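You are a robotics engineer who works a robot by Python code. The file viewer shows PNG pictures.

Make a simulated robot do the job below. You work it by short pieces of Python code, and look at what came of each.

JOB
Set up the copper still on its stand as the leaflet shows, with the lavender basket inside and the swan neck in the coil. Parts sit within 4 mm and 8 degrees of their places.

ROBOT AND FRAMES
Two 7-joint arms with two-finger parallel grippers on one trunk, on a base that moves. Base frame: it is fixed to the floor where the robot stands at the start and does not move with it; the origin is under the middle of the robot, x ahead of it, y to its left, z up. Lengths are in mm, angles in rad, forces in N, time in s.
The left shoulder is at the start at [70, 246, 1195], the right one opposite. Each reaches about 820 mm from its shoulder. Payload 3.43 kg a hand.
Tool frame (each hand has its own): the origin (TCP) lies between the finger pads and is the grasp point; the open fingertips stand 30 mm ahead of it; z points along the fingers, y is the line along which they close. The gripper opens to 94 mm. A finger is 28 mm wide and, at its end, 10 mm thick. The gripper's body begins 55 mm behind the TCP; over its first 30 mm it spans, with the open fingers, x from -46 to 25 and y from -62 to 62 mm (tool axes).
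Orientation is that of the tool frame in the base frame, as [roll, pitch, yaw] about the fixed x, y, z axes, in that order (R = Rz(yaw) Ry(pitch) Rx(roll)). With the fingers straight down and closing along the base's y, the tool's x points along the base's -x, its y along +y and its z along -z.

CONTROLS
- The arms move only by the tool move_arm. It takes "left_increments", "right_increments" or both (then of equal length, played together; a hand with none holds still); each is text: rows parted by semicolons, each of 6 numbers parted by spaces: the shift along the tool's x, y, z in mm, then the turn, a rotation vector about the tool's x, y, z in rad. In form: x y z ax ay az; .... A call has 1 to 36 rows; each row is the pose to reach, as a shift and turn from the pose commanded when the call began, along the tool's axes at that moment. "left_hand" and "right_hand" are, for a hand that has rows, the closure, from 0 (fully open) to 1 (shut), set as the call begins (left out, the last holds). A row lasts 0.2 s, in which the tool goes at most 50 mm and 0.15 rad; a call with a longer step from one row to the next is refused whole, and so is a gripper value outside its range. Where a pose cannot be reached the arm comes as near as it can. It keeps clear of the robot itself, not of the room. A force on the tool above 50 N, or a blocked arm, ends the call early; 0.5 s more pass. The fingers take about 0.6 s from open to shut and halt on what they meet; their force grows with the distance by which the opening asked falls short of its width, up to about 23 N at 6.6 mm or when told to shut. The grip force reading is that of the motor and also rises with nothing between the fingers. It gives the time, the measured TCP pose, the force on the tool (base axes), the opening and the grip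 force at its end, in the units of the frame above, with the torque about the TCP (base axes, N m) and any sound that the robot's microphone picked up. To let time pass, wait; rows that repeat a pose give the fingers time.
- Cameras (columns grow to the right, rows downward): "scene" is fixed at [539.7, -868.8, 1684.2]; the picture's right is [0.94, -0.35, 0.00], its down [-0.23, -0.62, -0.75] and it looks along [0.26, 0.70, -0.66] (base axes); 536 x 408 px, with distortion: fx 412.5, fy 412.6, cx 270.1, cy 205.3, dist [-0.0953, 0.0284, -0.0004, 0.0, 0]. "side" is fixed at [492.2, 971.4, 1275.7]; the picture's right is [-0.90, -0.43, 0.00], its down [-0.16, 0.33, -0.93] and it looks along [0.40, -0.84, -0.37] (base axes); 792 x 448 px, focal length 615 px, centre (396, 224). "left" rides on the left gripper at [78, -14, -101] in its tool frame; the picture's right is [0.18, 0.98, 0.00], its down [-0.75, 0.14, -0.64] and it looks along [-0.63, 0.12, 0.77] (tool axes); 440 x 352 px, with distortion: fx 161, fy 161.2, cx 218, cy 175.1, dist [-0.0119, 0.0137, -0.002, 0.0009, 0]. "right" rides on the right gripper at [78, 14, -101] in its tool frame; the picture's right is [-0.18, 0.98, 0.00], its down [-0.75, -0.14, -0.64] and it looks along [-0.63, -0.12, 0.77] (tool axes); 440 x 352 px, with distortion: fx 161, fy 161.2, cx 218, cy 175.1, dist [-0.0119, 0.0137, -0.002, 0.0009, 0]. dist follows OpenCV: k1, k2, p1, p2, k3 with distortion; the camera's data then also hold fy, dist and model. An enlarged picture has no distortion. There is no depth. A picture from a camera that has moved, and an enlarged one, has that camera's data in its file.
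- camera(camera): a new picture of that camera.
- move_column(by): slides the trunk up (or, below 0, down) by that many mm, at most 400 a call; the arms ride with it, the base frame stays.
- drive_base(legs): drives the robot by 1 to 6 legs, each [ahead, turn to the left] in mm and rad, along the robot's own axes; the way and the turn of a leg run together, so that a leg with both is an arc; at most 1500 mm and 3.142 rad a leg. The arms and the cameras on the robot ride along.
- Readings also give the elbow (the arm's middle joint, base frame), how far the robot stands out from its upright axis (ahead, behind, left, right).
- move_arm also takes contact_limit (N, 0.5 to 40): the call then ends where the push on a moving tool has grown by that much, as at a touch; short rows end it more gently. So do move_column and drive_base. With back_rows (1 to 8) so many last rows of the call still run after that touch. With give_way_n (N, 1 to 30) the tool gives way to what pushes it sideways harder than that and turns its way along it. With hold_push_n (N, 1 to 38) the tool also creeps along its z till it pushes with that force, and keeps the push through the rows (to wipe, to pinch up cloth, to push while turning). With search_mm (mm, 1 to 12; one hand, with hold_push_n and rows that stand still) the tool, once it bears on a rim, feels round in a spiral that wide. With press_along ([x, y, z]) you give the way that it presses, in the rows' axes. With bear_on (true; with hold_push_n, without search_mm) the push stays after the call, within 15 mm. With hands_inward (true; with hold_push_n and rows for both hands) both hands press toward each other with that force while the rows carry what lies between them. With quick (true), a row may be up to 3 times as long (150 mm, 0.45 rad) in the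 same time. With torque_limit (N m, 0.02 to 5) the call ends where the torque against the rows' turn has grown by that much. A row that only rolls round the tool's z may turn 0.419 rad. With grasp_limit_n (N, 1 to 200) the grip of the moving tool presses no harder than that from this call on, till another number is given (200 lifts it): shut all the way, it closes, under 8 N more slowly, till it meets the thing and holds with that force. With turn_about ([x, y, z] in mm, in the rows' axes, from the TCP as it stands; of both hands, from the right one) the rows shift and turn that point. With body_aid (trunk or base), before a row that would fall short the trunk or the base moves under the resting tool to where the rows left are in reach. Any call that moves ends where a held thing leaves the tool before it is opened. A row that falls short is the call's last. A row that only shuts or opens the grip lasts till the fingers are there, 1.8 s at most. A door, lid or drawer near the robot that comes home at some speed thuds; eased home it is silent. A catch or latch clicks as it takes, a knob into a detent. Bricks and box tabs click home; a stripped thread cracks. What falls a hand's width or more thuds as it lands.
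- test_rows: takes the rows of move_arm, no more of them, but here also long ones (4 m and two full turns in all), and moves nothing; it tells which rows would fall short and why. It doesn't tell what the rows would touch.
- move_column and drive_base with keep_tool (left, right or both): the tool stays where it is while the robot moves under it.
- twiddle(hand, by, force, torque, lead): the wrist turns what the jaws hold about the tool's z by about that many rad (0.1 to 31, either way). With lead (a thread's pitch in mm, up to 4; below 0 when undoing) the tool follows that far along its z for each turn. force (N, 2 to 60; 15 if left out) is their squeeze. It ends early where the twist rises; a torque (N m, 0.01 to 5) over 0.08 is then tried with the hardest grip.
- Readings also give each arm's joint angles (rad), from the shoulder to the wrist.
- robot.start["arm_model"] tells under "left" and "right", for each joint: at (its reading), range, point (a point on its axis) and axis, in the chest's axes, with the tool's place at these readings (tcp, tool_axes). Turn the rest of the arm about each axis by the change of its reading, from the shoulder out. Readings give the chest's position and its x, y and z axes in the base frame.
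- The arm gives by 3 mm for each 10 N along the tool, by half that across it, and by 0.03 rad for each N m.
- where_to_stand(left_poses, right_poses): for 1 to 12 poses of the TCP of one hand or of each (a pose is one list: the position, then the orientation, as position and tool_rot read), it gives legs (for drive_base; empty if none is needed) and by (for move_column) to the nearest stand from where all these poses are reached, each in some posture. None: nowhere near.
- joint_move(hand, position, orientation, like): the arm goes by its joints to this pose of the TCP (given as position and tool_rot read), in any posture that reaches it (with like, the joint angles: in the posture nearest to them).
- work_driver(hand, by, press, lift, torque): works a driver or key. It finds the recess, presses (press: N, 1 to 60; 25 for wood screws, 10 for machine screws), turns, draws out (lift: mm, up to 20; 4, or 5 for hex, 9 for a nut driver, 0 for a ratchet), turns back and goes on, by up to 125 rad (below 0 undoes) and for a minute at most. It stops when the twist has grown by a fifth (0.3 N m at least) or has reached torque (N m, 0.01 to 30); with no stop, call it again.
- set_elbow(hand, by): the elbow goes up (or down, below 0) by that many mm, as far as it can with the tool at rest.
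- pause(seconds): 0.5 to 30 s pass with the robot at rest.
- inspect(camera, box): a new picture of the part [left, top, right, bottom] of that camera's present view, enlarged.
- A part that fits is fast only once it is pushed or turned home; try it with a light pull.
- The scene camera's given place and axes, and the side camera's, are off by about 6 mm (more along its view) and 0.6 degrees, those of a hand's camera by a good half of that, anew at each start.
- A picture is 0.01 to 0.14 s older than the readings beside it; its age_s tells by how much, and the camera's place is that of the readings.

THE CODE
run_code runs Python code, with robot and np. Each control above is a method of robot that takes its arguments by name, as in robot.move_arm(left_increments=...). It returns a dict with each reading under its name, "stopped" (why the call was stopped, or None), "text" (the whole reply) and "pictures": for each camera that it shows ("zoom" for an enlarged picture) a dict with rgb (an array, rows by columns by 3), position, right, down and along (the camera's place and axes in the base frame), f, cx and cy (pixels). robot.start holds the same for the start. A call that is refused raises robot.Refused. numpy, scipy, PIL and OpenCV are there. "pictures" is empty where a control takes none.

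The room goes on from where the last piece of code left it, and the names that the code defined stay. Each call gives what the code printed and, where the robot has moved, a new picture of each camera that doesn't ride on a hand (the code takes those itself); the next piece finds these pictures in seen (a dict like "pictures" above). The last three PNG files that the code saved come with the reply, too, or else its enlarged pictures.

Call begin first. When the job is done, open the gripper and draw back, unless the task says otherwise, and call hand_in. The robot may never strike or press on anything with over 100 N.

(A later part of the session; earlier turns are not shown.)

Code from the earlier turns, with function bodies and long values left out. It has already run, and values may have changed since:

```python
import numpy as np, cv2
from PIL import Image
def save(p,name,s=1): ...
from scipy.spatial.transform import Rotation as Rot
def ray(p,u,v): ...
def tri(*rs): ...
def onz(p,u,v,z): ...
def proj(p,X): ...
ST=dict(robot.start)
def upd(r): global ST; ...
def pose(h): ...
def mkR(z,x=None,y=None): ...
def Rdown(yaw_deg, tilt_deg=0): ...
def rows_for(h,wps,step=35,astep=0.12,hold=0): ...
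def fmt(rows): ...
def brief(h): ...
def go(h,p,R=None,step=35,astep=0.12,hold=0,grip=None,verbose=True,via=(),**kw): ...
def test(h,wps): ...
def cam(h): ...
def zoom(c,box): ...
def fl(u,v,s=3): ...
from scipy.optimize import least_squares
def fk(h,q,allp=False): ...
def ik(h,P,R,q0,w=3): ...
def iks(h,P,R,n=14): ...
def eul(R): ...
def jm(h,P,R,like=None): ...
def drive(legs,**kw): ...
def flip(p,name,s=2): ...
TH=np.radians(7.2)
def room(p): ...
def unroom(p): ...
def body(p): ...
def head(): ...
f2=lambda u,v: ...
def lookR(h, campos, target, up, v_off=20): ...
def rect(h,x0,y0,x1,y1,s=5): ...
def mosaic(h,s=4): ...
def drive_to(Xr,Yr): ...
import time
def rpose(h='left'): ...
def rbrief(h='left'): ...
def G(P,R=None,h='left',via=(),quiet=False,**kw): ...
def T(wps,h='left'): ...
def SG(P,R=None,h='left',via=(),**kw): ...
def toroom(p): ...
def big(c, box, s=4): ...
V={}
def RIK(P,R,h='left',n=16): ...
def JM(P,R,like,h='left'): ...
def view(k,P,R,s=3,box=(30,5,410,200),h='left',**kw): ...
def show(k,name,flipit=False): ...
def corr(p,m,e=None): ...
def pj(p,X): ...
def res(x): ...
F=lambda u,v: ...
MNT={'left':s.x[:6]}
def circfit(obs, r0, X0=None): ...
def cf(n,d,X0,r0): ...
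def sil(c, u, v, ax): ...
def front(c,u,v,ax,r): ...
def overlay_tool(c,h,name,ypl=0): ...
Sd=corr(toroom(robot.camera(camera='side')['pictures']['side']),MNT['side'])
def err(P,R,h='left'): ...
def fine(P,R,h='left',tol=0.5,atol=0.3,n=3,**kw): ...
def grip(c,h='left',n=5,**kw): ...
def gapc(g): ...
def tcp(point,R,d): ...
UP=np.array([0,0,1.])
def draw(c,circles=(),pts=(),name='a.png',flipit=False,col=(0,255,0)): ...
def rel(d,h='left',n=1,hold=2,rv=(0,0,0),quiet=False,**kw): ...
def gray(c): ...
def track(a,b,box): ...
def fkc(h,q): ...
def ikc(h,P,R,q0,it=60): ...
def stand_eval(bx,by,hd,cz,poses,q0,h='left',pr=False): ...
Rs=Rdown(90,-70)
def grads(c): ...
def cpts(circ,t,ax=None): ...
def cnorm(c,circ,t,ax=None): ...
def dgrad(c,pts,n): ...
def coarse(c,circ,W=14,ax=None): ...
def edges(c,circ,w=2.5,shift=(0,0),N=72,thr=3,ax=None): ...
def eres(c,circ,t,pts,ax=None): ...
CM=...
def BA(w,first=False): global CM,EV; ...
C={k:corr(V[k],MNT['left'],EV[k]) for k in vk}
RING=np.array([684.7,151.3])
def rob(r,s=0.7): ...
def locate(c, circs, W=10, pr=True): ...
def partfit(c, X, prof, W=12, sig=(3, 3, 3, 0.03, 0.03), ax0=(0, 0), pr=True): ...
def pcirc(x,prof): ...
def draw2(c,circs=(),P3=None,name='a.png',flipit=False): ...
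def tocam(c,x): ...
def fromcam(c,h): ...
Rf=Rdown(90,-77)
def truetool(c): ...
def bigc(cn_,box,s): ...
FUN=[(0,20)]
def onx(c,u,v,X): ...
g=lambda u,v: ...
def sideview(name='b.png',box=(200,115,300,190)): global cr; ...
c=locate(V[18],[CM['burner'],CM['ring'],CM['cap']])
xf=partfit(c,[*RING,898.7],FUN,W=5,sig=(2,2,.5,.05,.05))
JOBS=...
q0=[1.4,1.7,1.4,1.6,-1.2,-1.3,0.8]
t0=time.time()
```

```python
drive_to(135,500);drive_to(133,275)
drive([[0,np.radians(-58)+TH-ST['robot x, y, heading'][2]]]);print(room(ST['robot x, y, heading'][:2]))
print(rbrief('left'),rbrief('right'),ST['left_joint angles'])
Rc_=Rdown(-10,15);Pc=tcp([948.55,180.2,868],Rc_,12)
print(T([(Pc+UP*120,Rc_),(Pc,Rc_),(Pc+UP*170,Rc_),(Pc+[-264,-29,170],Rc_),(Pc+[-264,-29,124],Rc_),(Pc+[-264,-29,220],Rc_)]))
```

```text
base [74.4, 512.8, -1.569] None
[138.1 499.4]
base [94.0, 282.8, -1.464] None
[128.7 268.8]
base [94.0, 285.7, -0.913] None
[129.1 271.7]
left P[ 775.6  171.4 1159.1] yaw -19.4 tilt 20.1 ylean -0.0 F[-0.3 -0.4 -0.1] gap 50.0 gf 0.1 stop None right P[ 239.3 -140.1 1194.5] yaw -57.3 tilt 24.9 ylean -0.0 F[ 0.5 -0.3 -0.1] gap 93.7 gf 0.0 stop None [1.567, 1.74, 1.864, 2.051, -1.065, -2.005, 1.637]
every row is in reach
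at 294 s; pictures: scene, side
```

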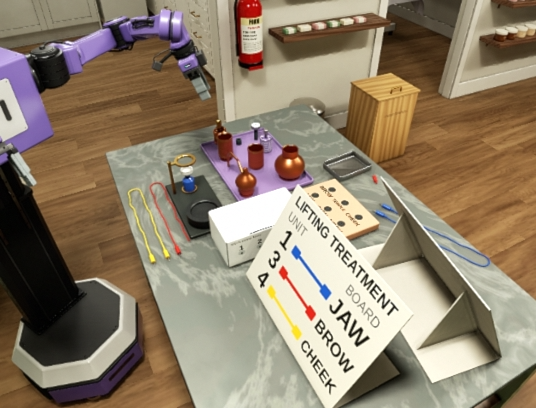

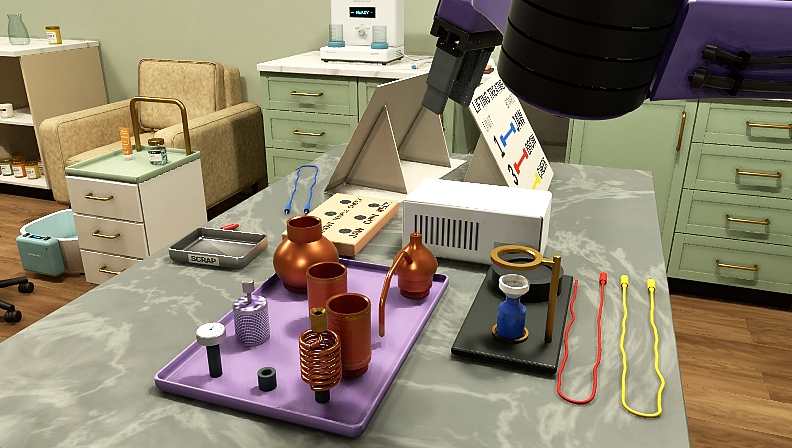

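```python
HB_=[110,5,330,205]
def look(circs,box=HB_,s=4,**kw):
    c=locate(bigc('left',box,s),circs,**kw);Pt,Rt=truetool(c);return c,Pt,Rt
def rotvec_to(R,Rt): return Rot.from_matrix(R@Rt.T).as_rotvec()
def approach(P,R,circs,up=55,gap=78,high=120):
    SG(P+UP*high,R,grip=gapc(gap),step=30)
    G(P+UP*up,R,step=15,hold=3)
    c,Pt,Rt=look(circs);print('true',Pt.round(1),'want',(P+UP*up).round(1))
    return c,Pt,Rt
c,Pt,Rt=approach(Pc,Rc_,[CM['cup'],CM['pot'],CM['col']],up=50)
draw2(c,[CM['cup'],CM['pot']],flipit=True)
rel(Pc-Pt,n=12,hold=3,rv=rotvec_to(Rc_,Rt),contact_limit=4)
c,Pt,Rt=look([CM['cup'],CM['pot']]);print('true',Pt.round(1),'want',Pc.round(1));draw2(c,[CM['cup'],CM['pot']],name='b.png',flipit=True)
```

```text
left P[ 944.   181.  1001.5] yaw -10.1 tilt 15.0 ylean -0.3 F[ 0.3  0.3 -1. ] gap 78.0 gf 0.0 stop None
left P[946.5 181.6 927.7] yaw -10.0 tilt 15.0 ylean 0.3 F[-0.3 -0.2 -0.1] gap 78.0 gf 0.0 stop None
locate [-0.1 -0.5 -0.6  0.1  0.   0.2] [(68, 0.22)]
true [945.8 181.5 927.6] want [945.5 180.7 929.6]
asked [ -0.29  -0.79 -48.04] got [ -1.9   -2.28 -46.7 ] left P[944.6 179.3 881. ] yaw -10.0 tilt 14.8 ylean -0.0 F[ 0.2 -1.2 -0.5] gap 78.0 gf 0.1 stop None
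locate [-0.8 -0.3  1.1  0.7 -0.3  0.5] [(71, 0.24)]
true [945.3 178.4 880. ] want [945.5 180.7 879.6]
at 301 s; pictures: scene, side, a.png, b.png
```

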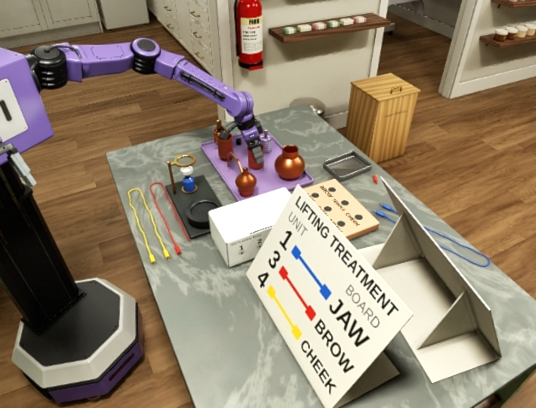

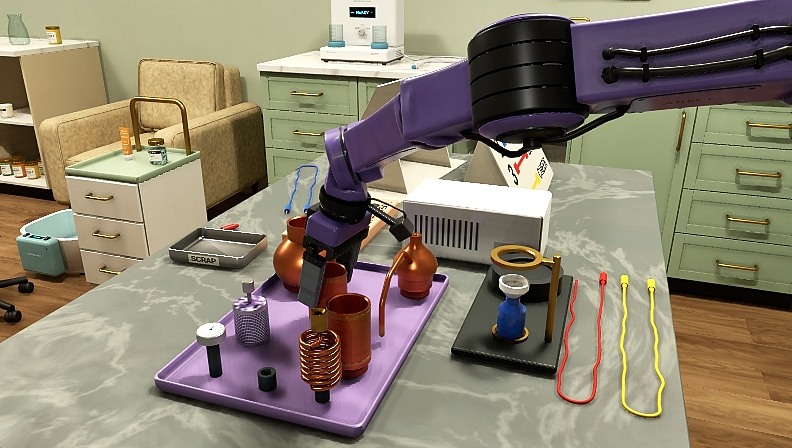

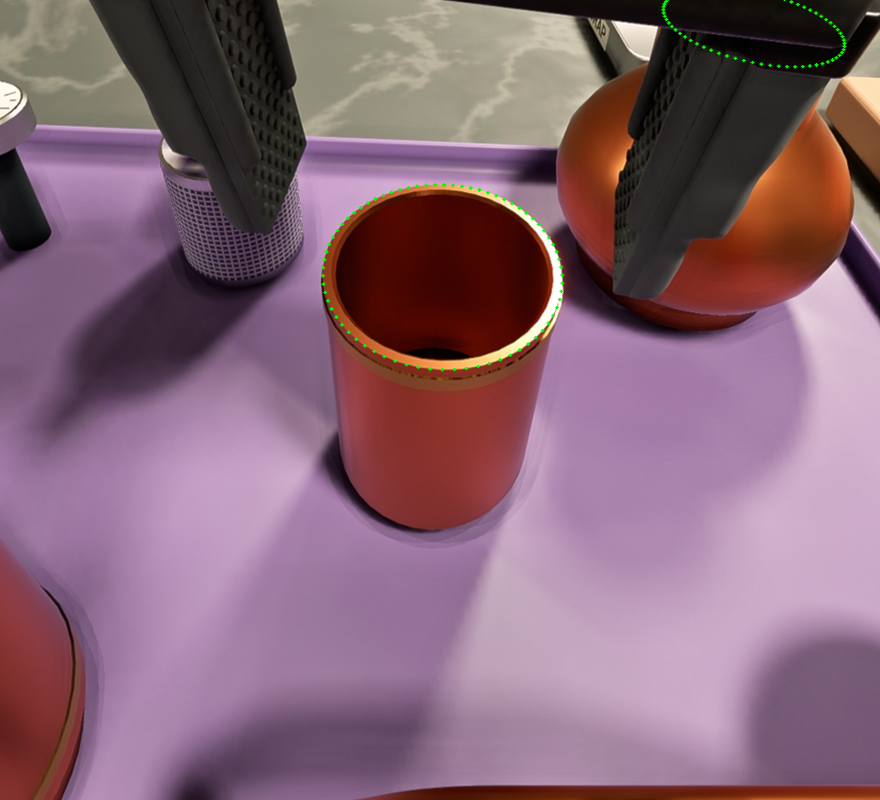

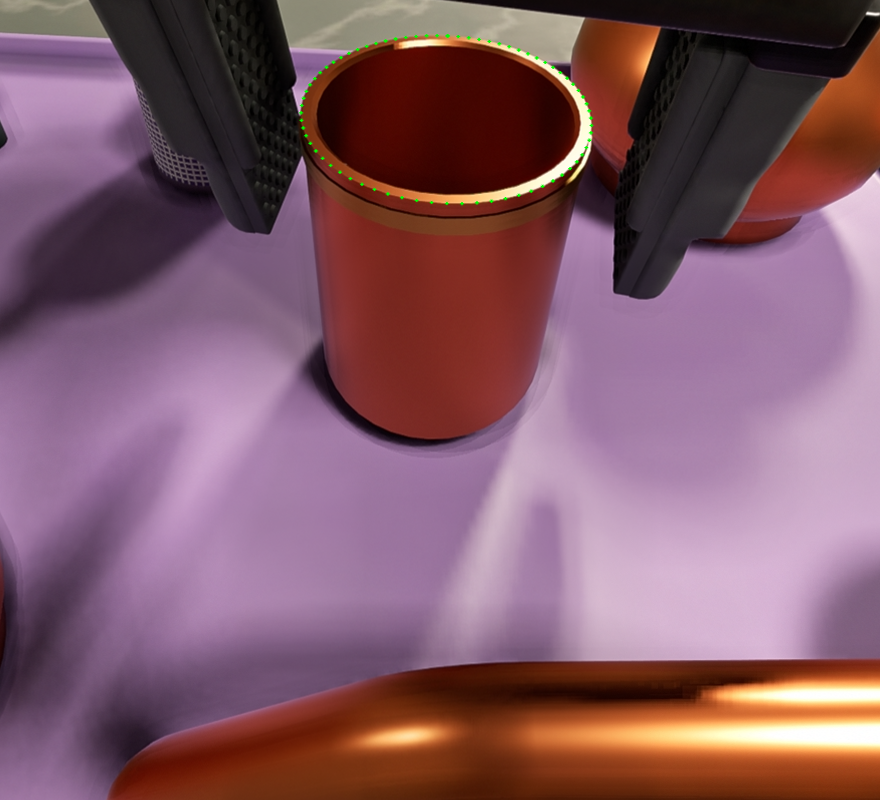

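```python
def centre(P,R,circs,c,Pt,tol=0.7,n=3,**kw):
    for i in range(n):
        e=P-Pt
        if abs(e@R[:,1])<tol and np.linalg.norm(e)<2: break
        rel(e*0.7,n=2,hold=3,quiet=True)
        c,Pt,Rt=look(circs,**kw);print('true',Pt.round(1),'want',P.round(1))
    return c,Pt
c,Pt=centre(Pc,Rc_,[CM['cup']],c,Pt)
CUP=[(0,29)]
grip(1.0,n=7,grasp_limit_n=20)
c=bigc('left',HB_,4);x=partfit(c,CM['cup'][:3],CUP,W=8,sig=(3,3,2,.01,.01));HC=tocam(c,x)
rel([0,0,25],n=5,quiet=True);P,R=rpose();G([P[0],P[1],1045],Rc_,step=25,hold=1)
c=bigc('left',HB_,4);x0=fromcam(c,HC);x=partfit(c,x0[:3],CUP,ax0=x0[3:],W=6);print(x0.round(2));draw2(c,[],pcirc(x,CUP+[(-75,29)]),flipit=True)
u,v=pj(Sd,x[:3]-[0,0,40])[0];cs=bigc('side',[u-60,v-55,u+60,v+55],6);draw2(cs,[],pcirc(x,CUP+[(-75,29),(-83,22)]),name='b.png')
```

```text
locate [-0.1  0.   0.4  0.7 -0.   0. ] [(70, 0.2)]
true [946.4 181.4 879.1] want [945.5 180.7 879.6]
locate [-0.7 -0.4  0.6  1.6 -0.3  0.3] [(70, 0.15)]
true [946.2 180.4 880.6] want [945.5 180.7 879.6]
left P[945.7 181.4 881.3] yaw -10.0 tilt 14.8 ylean -0.0 F[-0.3 -0.2  0.2] gap 60.8 gf 18.1 stop None
part [948.56 181.07 887.29] lean deg [-0.05 -0.19] [(70, 0.2)]
left P[ 943.9  182.6 1043. ] yaw -10.1 tilt 15.1 ylean 0.1 F[ 0.  -1.2 -2. ] gap 61.0 gf 18.4 stop None
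part [ 947.61  181.85 1048.7 ] lean deg [ 0.06 -0.13] [(52, 0.47)]
[ 9.47600e+02  1.81830e+02  1.05043e+03  0.00000e+00 -1.00000e-02]
at 309 s; pictures: scene, side, a.png, b.png
```

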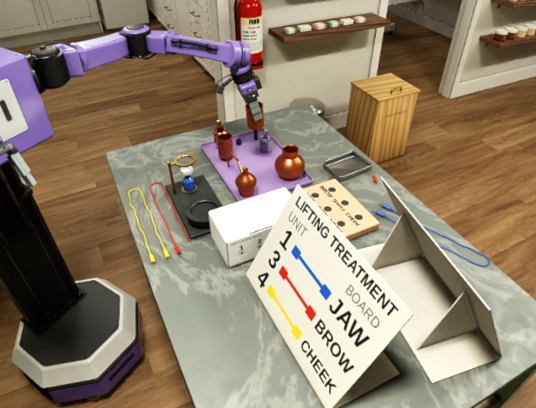

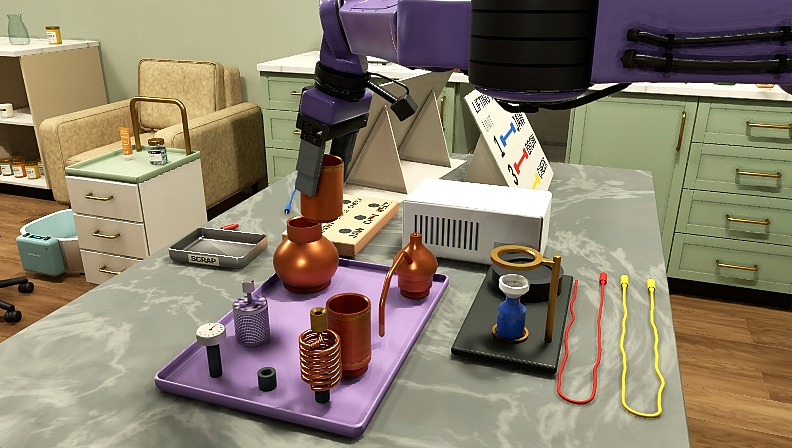

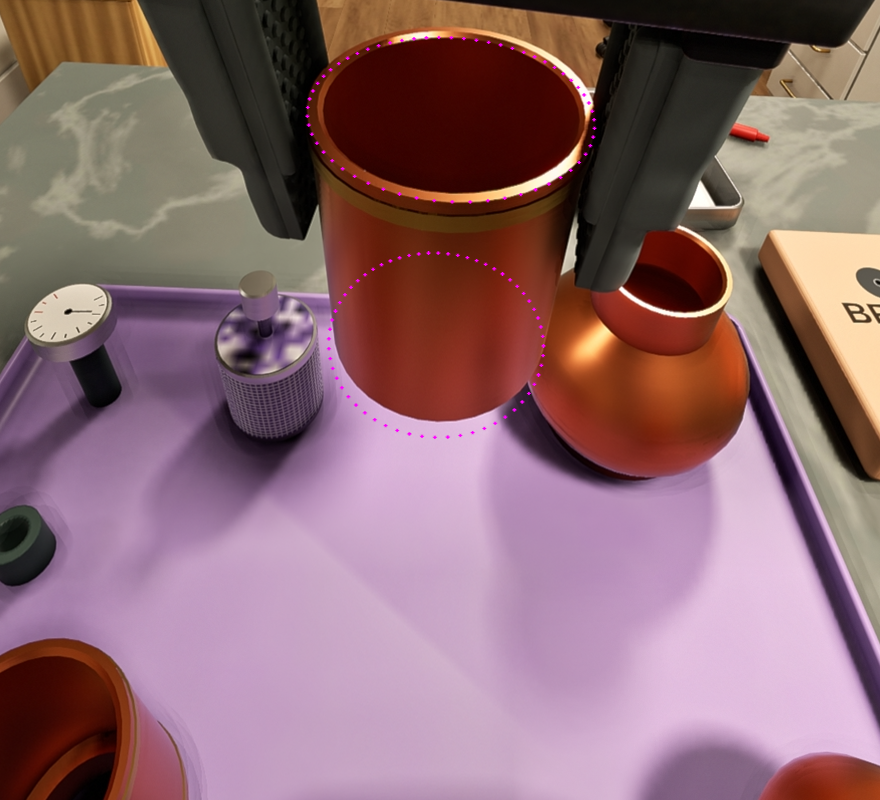

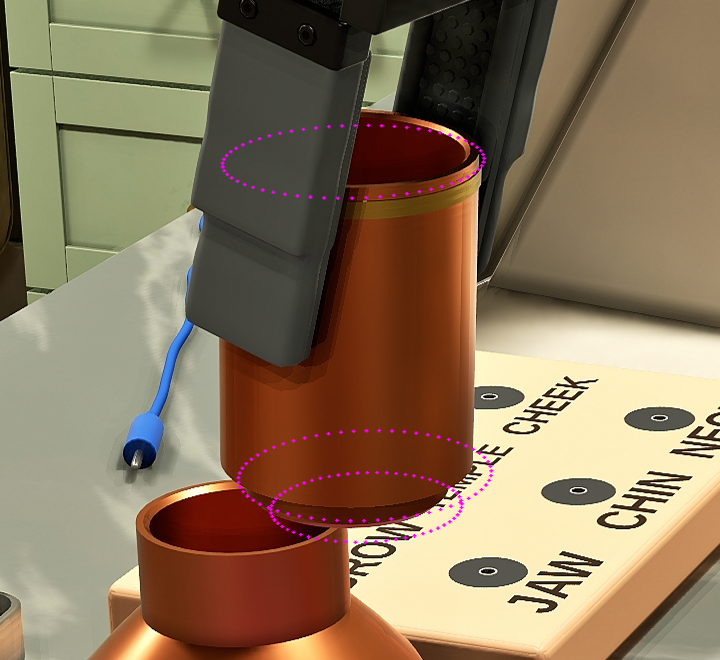

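```python
def recal(cn_,box,s,circs):
    v=big(cn_,box,s);grads(v);m=MNT[cn_].copy();m0=m.copy()
    for it,w in enumerate((3,3,2)):
        cc=corr(v,m);ob=[]
        for ci in circs:
            sh=coarse(cc,ci,5)[0] if it==0 else (0,0);t,p=edges(cc,ci,w,sh)
            if len(t)>25: ob.append((ci,t,p))
        m=least_squares(lambda x:np.r_[rob(np.concatenate([eres(corr(v,x),*o) for o in ob])),(x-m0)/3],m).x
    MNT[cn_]=m;print(cn_,m.round(1),[(len(o[1]),round(float(np.median(np.abs(eres(corr(v,m),*o)))),2)) for o in ob])
fx=[CM[k] for k in('ring','col','pot','coil','cap','thermo')]+[[*xf[:3],20]]
recal('side',[180,205,580,425],4,fx);recal('scene',[150,105,320,245],6,fx)
Sd=corr(toroom(robot.camera(camera='side')['pictures']['side']),MNT['side']);Sc=corr(toroom(robot.camera(camera='scene')['pictures']['scene']),MNT['scene'])
print(front(C[17],772,389,CM['cup'],29),front(C[12],*F(700,578),CM['cup'],29))
CUP=[(0,29),(-76,29)]
c=bigc('left',HB_,4);x0=fromcam(c,HC);x=partfit(c,x0[:3],CUP,ax0=[0,-0.035],W=6,sig=(3,3,3,.05,.05));draw2(c,[],pcirc(x,CUP),flipit=True)
upd(robot.pause(seconds=3));print(rbrief())
c=bigc('left',HB_,4);x=partfit(c,x[:3],CUP,ax0=x[3:],W=3,sig=(3,3,3,.05,.05))
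cs=bigc('side',[u-60,v-55,u+60,v+55],6);draw2(cs,[],pcirc(x,CUP+[(-83,22)]),name='b.png')
```

```text
side [ 5.3 -0.6 -6.4 -5.9  3.6 -2.6] [(67, 0.17), (70, 0.21), (30, 0.17), (61, 0.17), (66, 0.23), (39, 0.67), (62, 0.81)]
scene [ 4.5  3.9 -8.6 11.2 -1.6 -1.5] [(69, 0.25), (47, 0.44), (39, 0.48), (51, 0.24), (64, 0.26), (39, 0.45)]
819.3 811.4
part [ 947.83  181.82 1049.94] lean deg [-0.52 -3.4 ] [(68, 0.25), (32, 0.24)]
left P[ 944.   182.5 1043. ] yaw -10.1 tilt 15.1 ylean 0.0 F[-0.1 -0.6 -2.7] gap 61.0 gf 18.4 stop None
part [ 947.98  181.65 1049.97] lean deg [-0.53 -3.37] [(68, 0.24), (32, 0.3)]
at 312 s; pictures: scene, side, a.png, b.png
```

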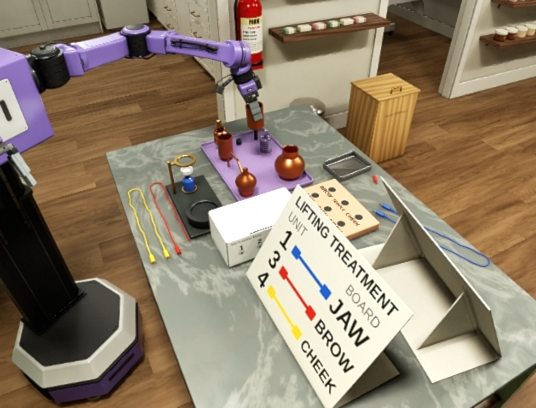

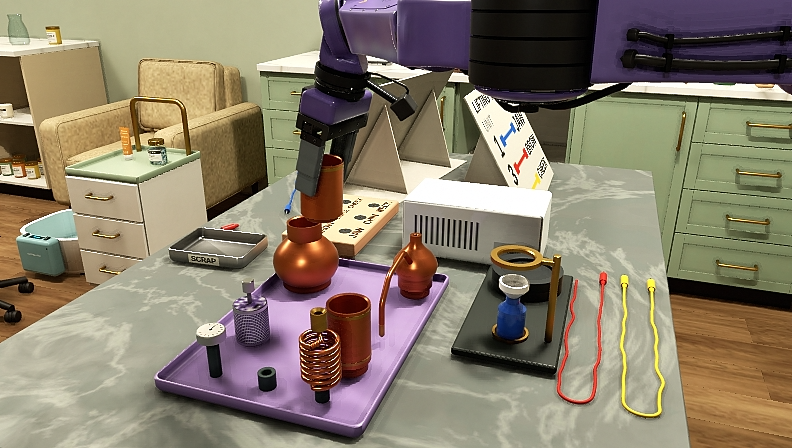

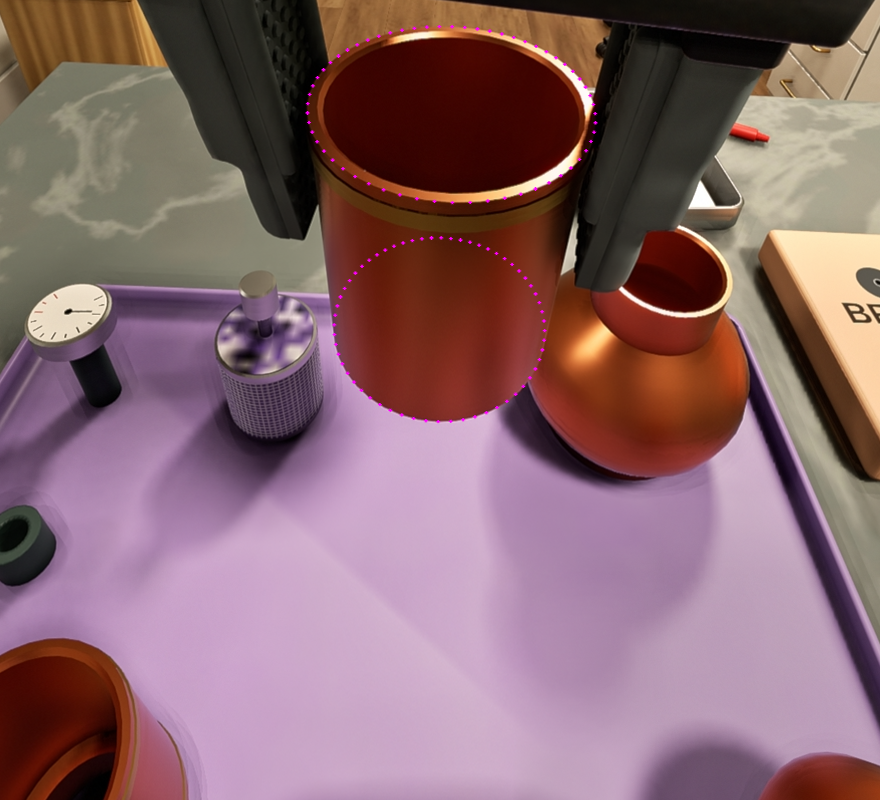

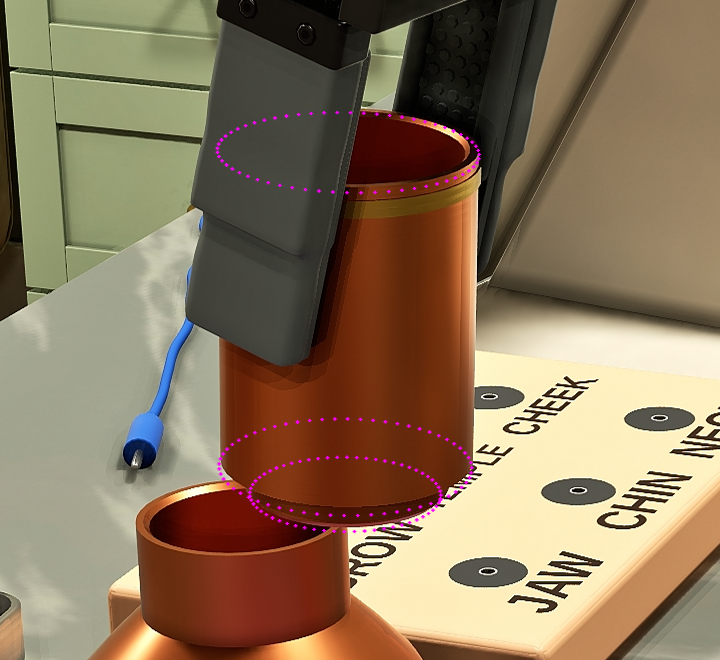

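```python
def servo(c,x,target,gain=1.0,rot=True,n=None,**kw):
    Pt,Rt=truetool(c);rv=-np.array([x[3],x[4],0.])*(1 if rot else 0);dR=Rot.from_rotvec(rv).as_matrix()
    d=(np.array(target,float)+dR@(Pt-x[:3])-Pt)*gain
    if n is None:n=max(2,int(np.linalg.norm(d)/20)+1)
    return rel(d,n=n,hold=3,rv=rv*gain,**kw)
def meas(H,prof,circs,box=HB_,W=5,sig=(2,2,2,.03,.03),s=4):
    c=bigc('left',box,s)
    if circs: c=locate(c,circs)
    x0=fromcam(c,H);x=partfit(c,x0[:3],prof,ax0=x0[3:],W=W,sig=sig);return c,x
def fixedview(cn_,X,w,h,name,circs=(),P3=None,s=6,up=1):
    u,v=pj(Sd if cn_=='side' else Sc,np.array(X,float))[0];cs=bigc(cn_,[u-w,v-h,u+w,v+h],s);draw2(cs,circs,P3,name=name)
    if up!=1: im=Image.open(name);im.resize((int(im.width*up),int(im.height*up)),Image.LANCZOS).save(name)
    return cs
HC=tocam(c,x)
servo(c,x,[*RING,1045])
c,x=meas(HC,CUP,[CM['ring'],CM['burner']]);draw2(c,[CM['ring'],CM['burner']],pcirc(x,CUP),flipit=True)
cs=fixedview('side',[*RING,965],50,50,'b.png',[CM['ring']],pcirc(x,CUP+[(-82,22)]))
print(ST['left_joint angles'])
```

```text
asked [-263.68  -30.29   -4.72] got [-261.46  -32.69   -5.1 ] left P[ 682.6  149.8 1037.9] yaw -10.2 tilt 11.8 ylean -0.0 F[ 0.  -1.2 -0.9] gap 60.8 gf 18.3 stop None
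locate [-0.6 -0.2  0.1  1.  -1.1  1.3] [(38, 0.2), (43, 0.23)]
part [ 686.05  148.8  1045.14] lean deg [-0.09 -0.8 ] [(69, 0.28), (34, 0.26)]
[1.581, 1.698, 1.496, 2.269, -1.255, -1.805, 2.007]
at 315 s; pictures: scene, side, a.png, b.png
```

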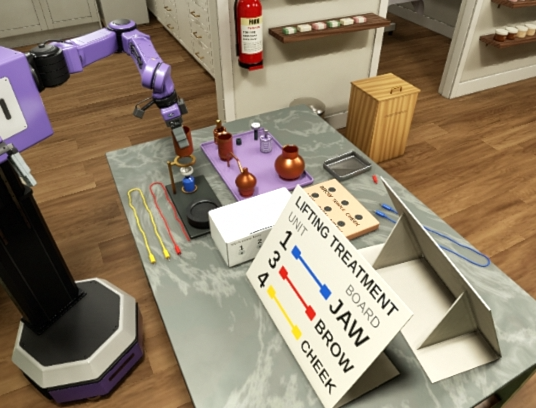

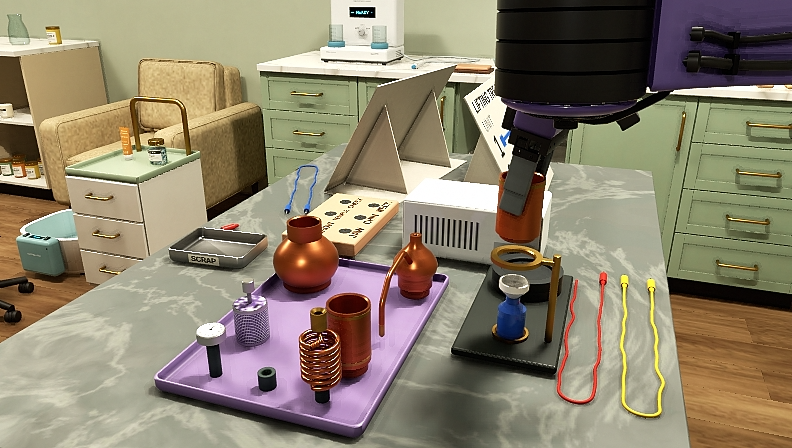

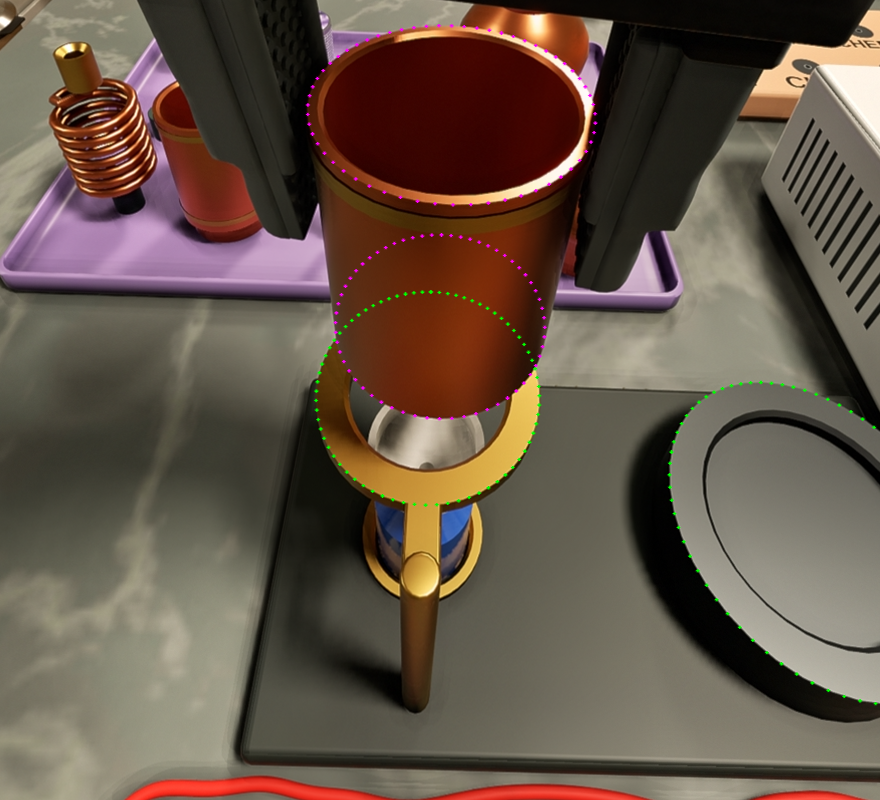

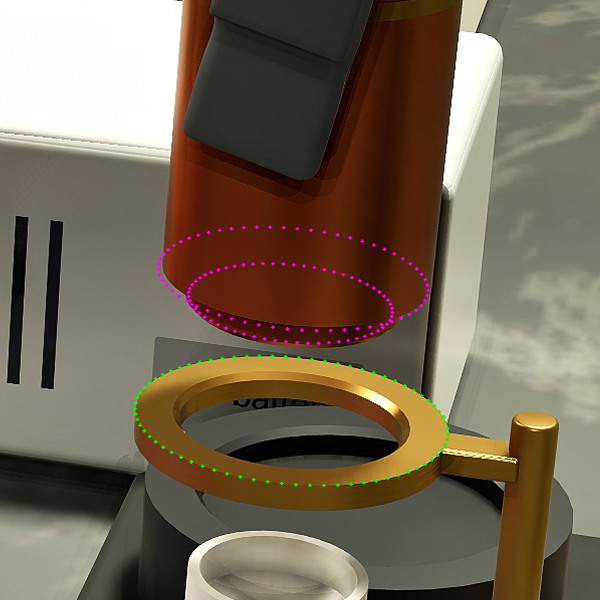

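```python
def partfitN(cps,x0,W=6,sig=(3,3,3,0.04,0.04),pr=True):
    # cps: [(camera,[(dz,r,half)...])]; half: only the half facing the camera
    x0=np.array(x0,float);x=x0.copy()
    def circ(x,dz,r): return [*(x[:3]+Rot.from_rotvec([x[3],x[4],0]).apply([0,0,dz])),r]
    for it,w in enumerate((W,3,2)):
        ob=[]
        for c,prof in cps:
            grads(c)
            for dz,r,half in prof:
                ci=circ(x,dz,r);t,p=edges(c,ci,w,ax=x[3:],N=96)
                if half:
                    d=c['position'][:2]-ci[:2];k=np.cos(t-np.arctan2(d[1],d[0]))*half>r/np.linalg.norm(d)+0.05;t,p=t[k],p[k]
                if len(t)>5: ob.append((c,dz,r,t,p))
        def f(y,lin):
            r=np.concatenate([eres(c,circ(y,dz,rr),t,p,y[3:]) for c,dz,rr,t,p in ob])
            return np.r_[r*0.15 if lin else rob(r,1.0),(y-x0)/np.array(sig)]
        if it==0: x=least_squares(f,x,args=(True,),loss='soft_l1',f_scale=0.3,x_scale=[1,1,1,.01,.01]).x
        x=least_squares(f,x,args=(False,),x_scale=[1,1,1,.01,.01]).x
    if pr: print('partN',x[:3].round(2),'lean deg',np.degrees(x[3:]).round(2),[(len(t),round(float(np.median(np.abs(eres(c,circ(x,dz,r),t,p,x[3:])))),2)) for c,dz,r,t,p in ob])
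    return x
HC=tocam(c,x)
servo(c,x,[RING[0]+0.5,RING[1],1023],n=5,contact_limit=3)
c,x=meas(HC,CUP,[CM['ring'],CM['burner']])
cs=fixedview('side',[*RING,975],50,50,'b.png',[CM['ring']],pcirc(x,CUP+[(-82,22)]))
x=partfitN([(c,[(0,29,0),(-76,29,1)]),(cs,[(0,29,1),(-76,29,1)])],x)
draw2(c,[CM['ring'],CM['burner']],pcirc(x,CUP),flipit=True);save(cs,'c.png',1.5)
```

```text
asked [ -0.95   2.51 -22.08] got [ -1.57   1.91 -20.  ] left P[ 681.   151.7 1017.9] yaw -9.7 tilt 11.2 ylean -0.1 F[ 1.4 -0.8 -1.4] gap 60.8 gf 18.7 stop None
locate [-0.4  0.2  0.3 -0.2 -0.4  0.7] [(38, 0.22), (41, 0.22)]
part [ 684.32  151.53 1023.37] lean deg [-0.2  -0.03] [(69, 0.29), (31, 0.35)]
partN [ 683.88  151.51 1023.83] lean deg [-0.21  0.03] [(93, 0.43), (28, 0.84), (12, 0.93), (40, 0.43)]
at 317 s; pictures: scene, side, b.png, a.png, c.png
```

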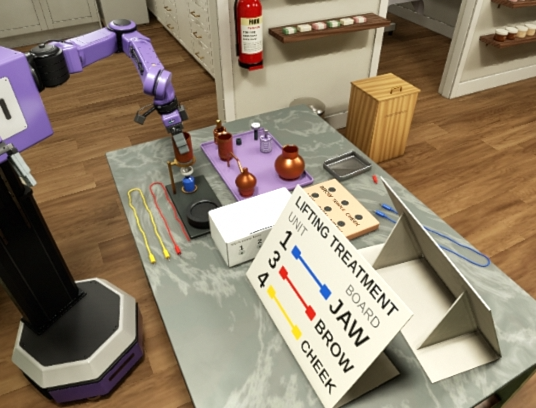

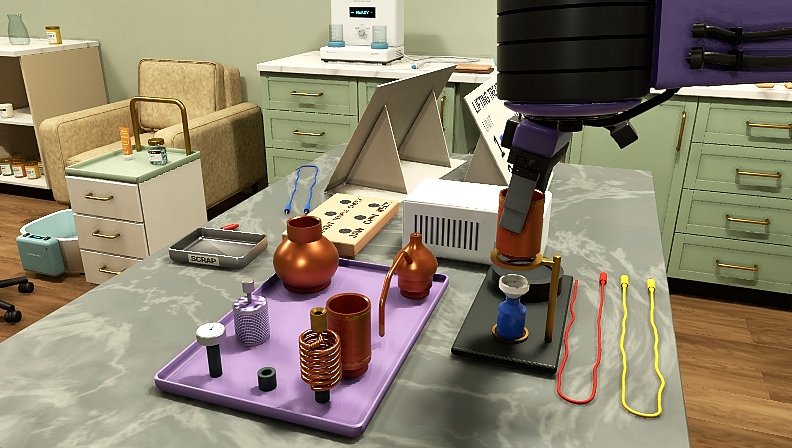

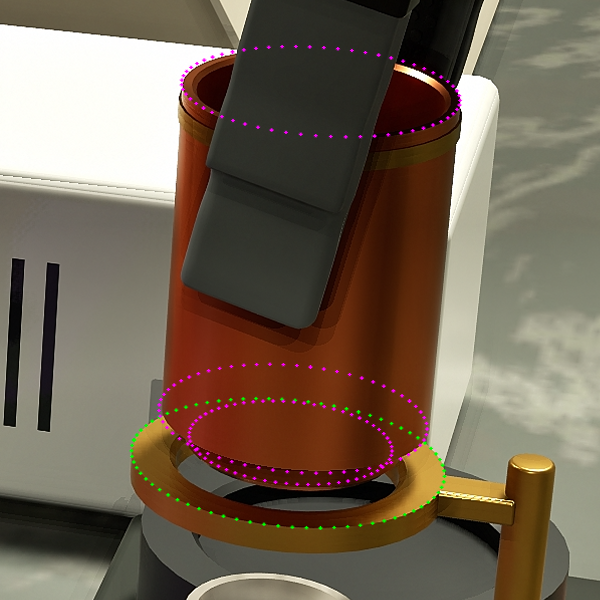

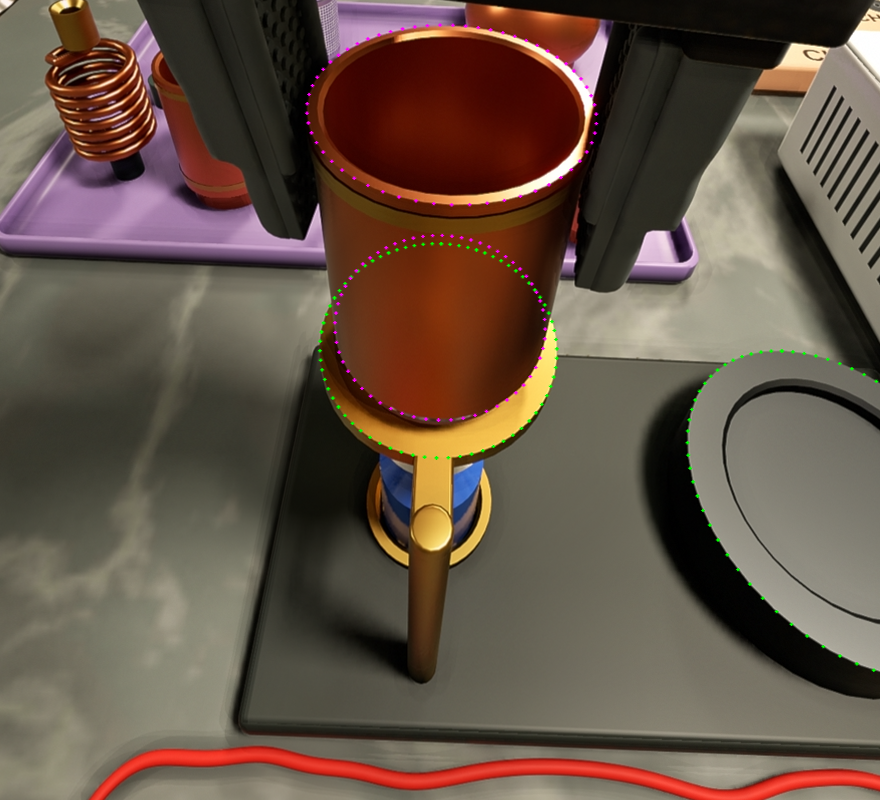

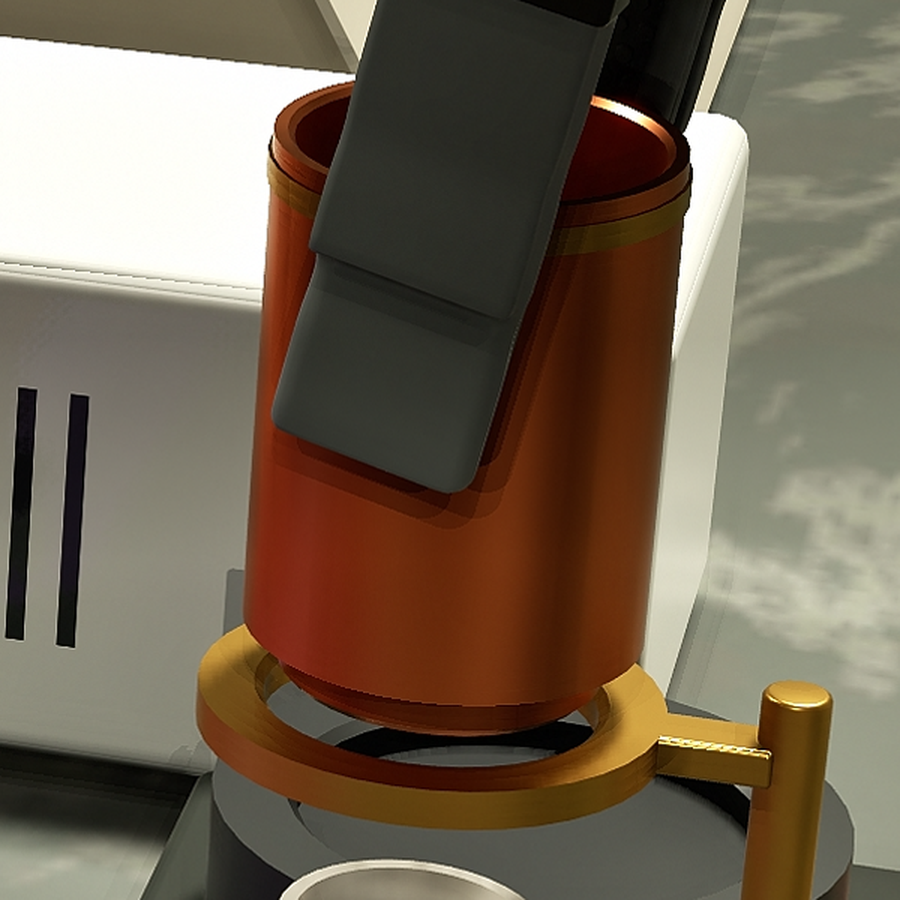

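```python
rel([1.1,0,-1.5],n=2)
rel([0,0,-13],n=13,contact_limit=4)
c,x=meas(HC,CUP,[CM['ring'],CM['burner']])
cs=fixedview('side',[*RING,975],50,50,'b.png',[CM['ring']],pcirc(x,CUP),up=1.5)
x=partfitN([(c,[(0,29,0),(-76,29,1)]),(cs,[(0,29,1),(-76,29,1)])],x)
```

```text
asked [ 1.1  0.  -1.5] got [ 0.16  0.48 -1.7 ] left P[ 681.2  152.2 1016.2] yaw -9.7 tilt 11.2 ylean -0.2 F[ 0.3 -0.  -1.7] gap 60.8 gf 18.8 stop None
asked [  0   0 -13] got [ -1.09   0.14 -10.  ] left P[ 680.1  152.4 1006.2] yaw -9.7 tilt 11.2 ylean -0.1 F[-0.5 -0.5 -1.5] gap 60.8 gf 18.2 stop stopped in row 14 (left hand): the force on the tool changed by as much as was asked; the commanded pose now lies on the row's line, as far along as the tool got
locate [ 0.3  0.2 -0.7  0.2 -0.6 -0.6] [(39, 0.03), (37, 0.24)]
part [ 684.77  151.54 1012.08] lean deg [-0.22 -0.08] [(71, 0.25), (34, 0.26)]
partN [ 684.71  151.58 1012.11] lean deg [-0.28 -0.12] [(92, 0.48), (35, 0.2), (27, 0.41), (18, 0.79)]
at 321 s; pictures: scene, side, b.png
```

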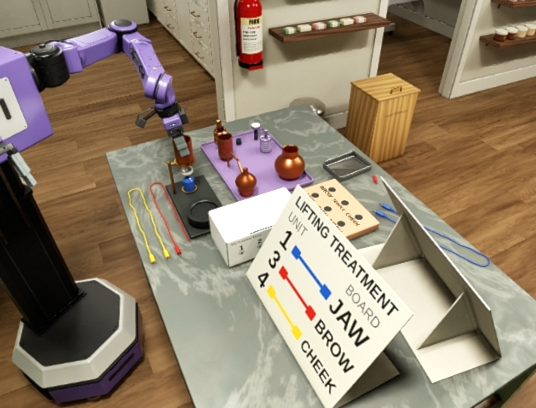

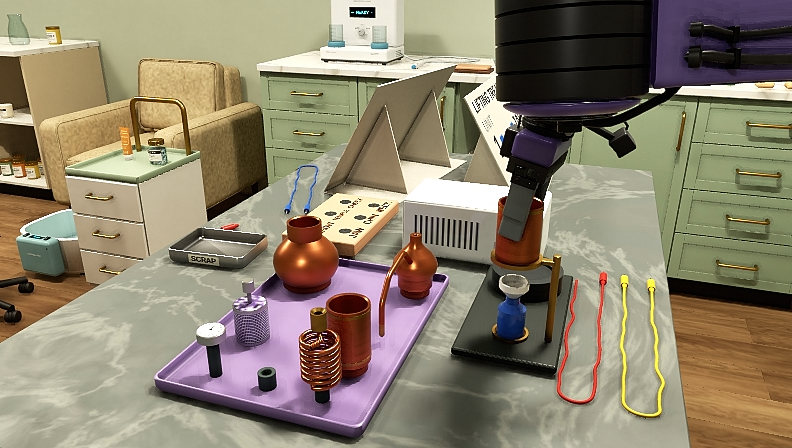

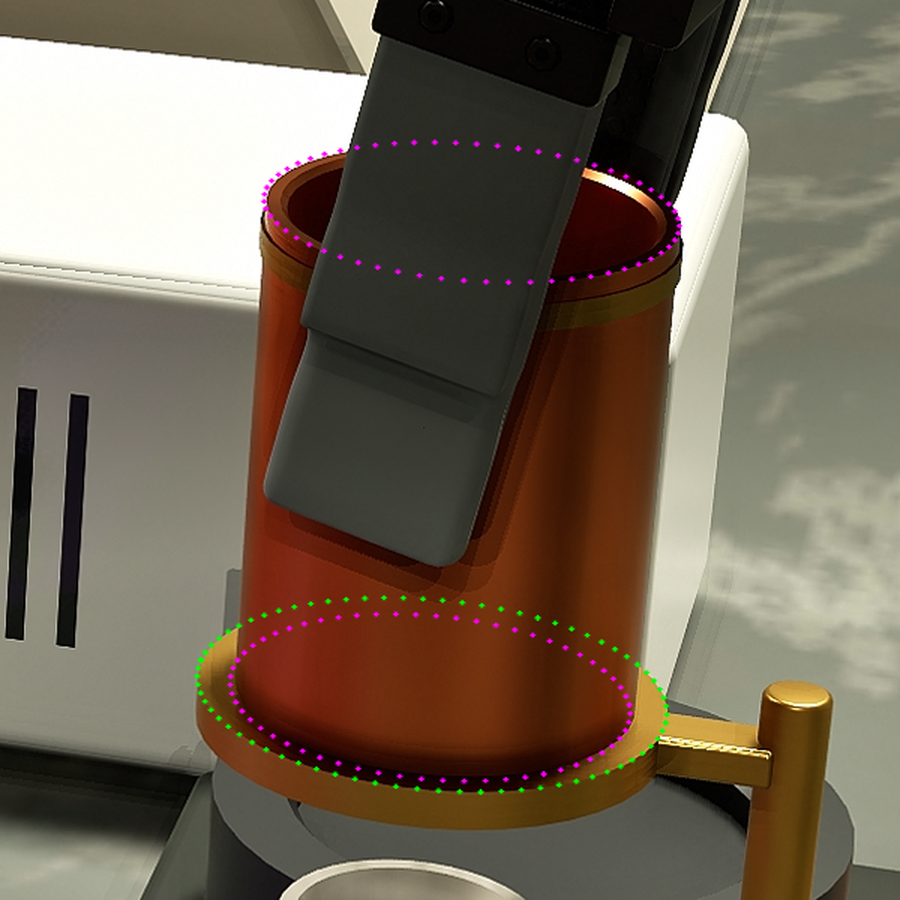

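```python
rel([0,0,-0.6],n=1,hold=1)
grip(gapc(80),n=6)
rel([0,0,60],n=6,contact_limit=4)
SG([780,160,1075],Rdown(-10,5),step=20,hold=2)
V[19]=bigc('left',[110,5,330,205],4);c=locate(V[19],[CM['burner'],CM['cap'],CM['col'],CM['ring']]);xc=partfit(c,[*RING,1012],[(0,29)],W=8,sig=(2,2,1,.02,.02));draw2(c,[CM['ring'],CM['cap']],pcirc(xc,[(0,29)]),flipit=True)
cs=fixedview('side',[*RING,920],60,95,'b.png',s=5)
xc=partfitN([(c,[(0,29,0)]),(cs,[(0,29,0)])],xc)
```

```text
asked [ 0.   0.  -0.6] got [-0.42 -0.15  0.  ] left P[ 679.6  152.2 1006.2] yaw -9.7 tilt 11.3 ylean -0.2 F[ 0.8 -0.3  0.8] gap 60.8 gf 18.4 stop None
left P[ 680.9  151.8 1005.4] yaw -9.7 tilt 11.3 ylean -0.2 F[ 0.3 -0.1  0. ] gap 79.8 gf 0.0 stop None
asked [ 0  0 60] got [-0.25  0.43 59.  ] left P[ 680.6  152.2 1064.4] yaw -9.7 tilt 11.3 ylean -0.2 F[ 0.3 -0.2  1.1] gap 79.8 gf 0.0 stop None
left P[ 780.   159.5 1075.5] yaw -10.3 tilt 4.9 ylean 0.0 F[ 0.   0.9 -0.6] gap 79.8 gf 0.1 stop None
locate [ 0.5  2.1 -3.  -1.4 -0.4  4.1] [(22, 0.45), (47, 0.71)]
part [ 684.52  151.71 1012.56] lean deg [-0.19  0.06] [(29, 0.33)]
partN [ 684.6   151.51 1012.25] lean deg [0.95 0.63] [(35, 0.39), (74, 0.28)]
at 329 s; pictures: scene, side, a.png, b.png
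```

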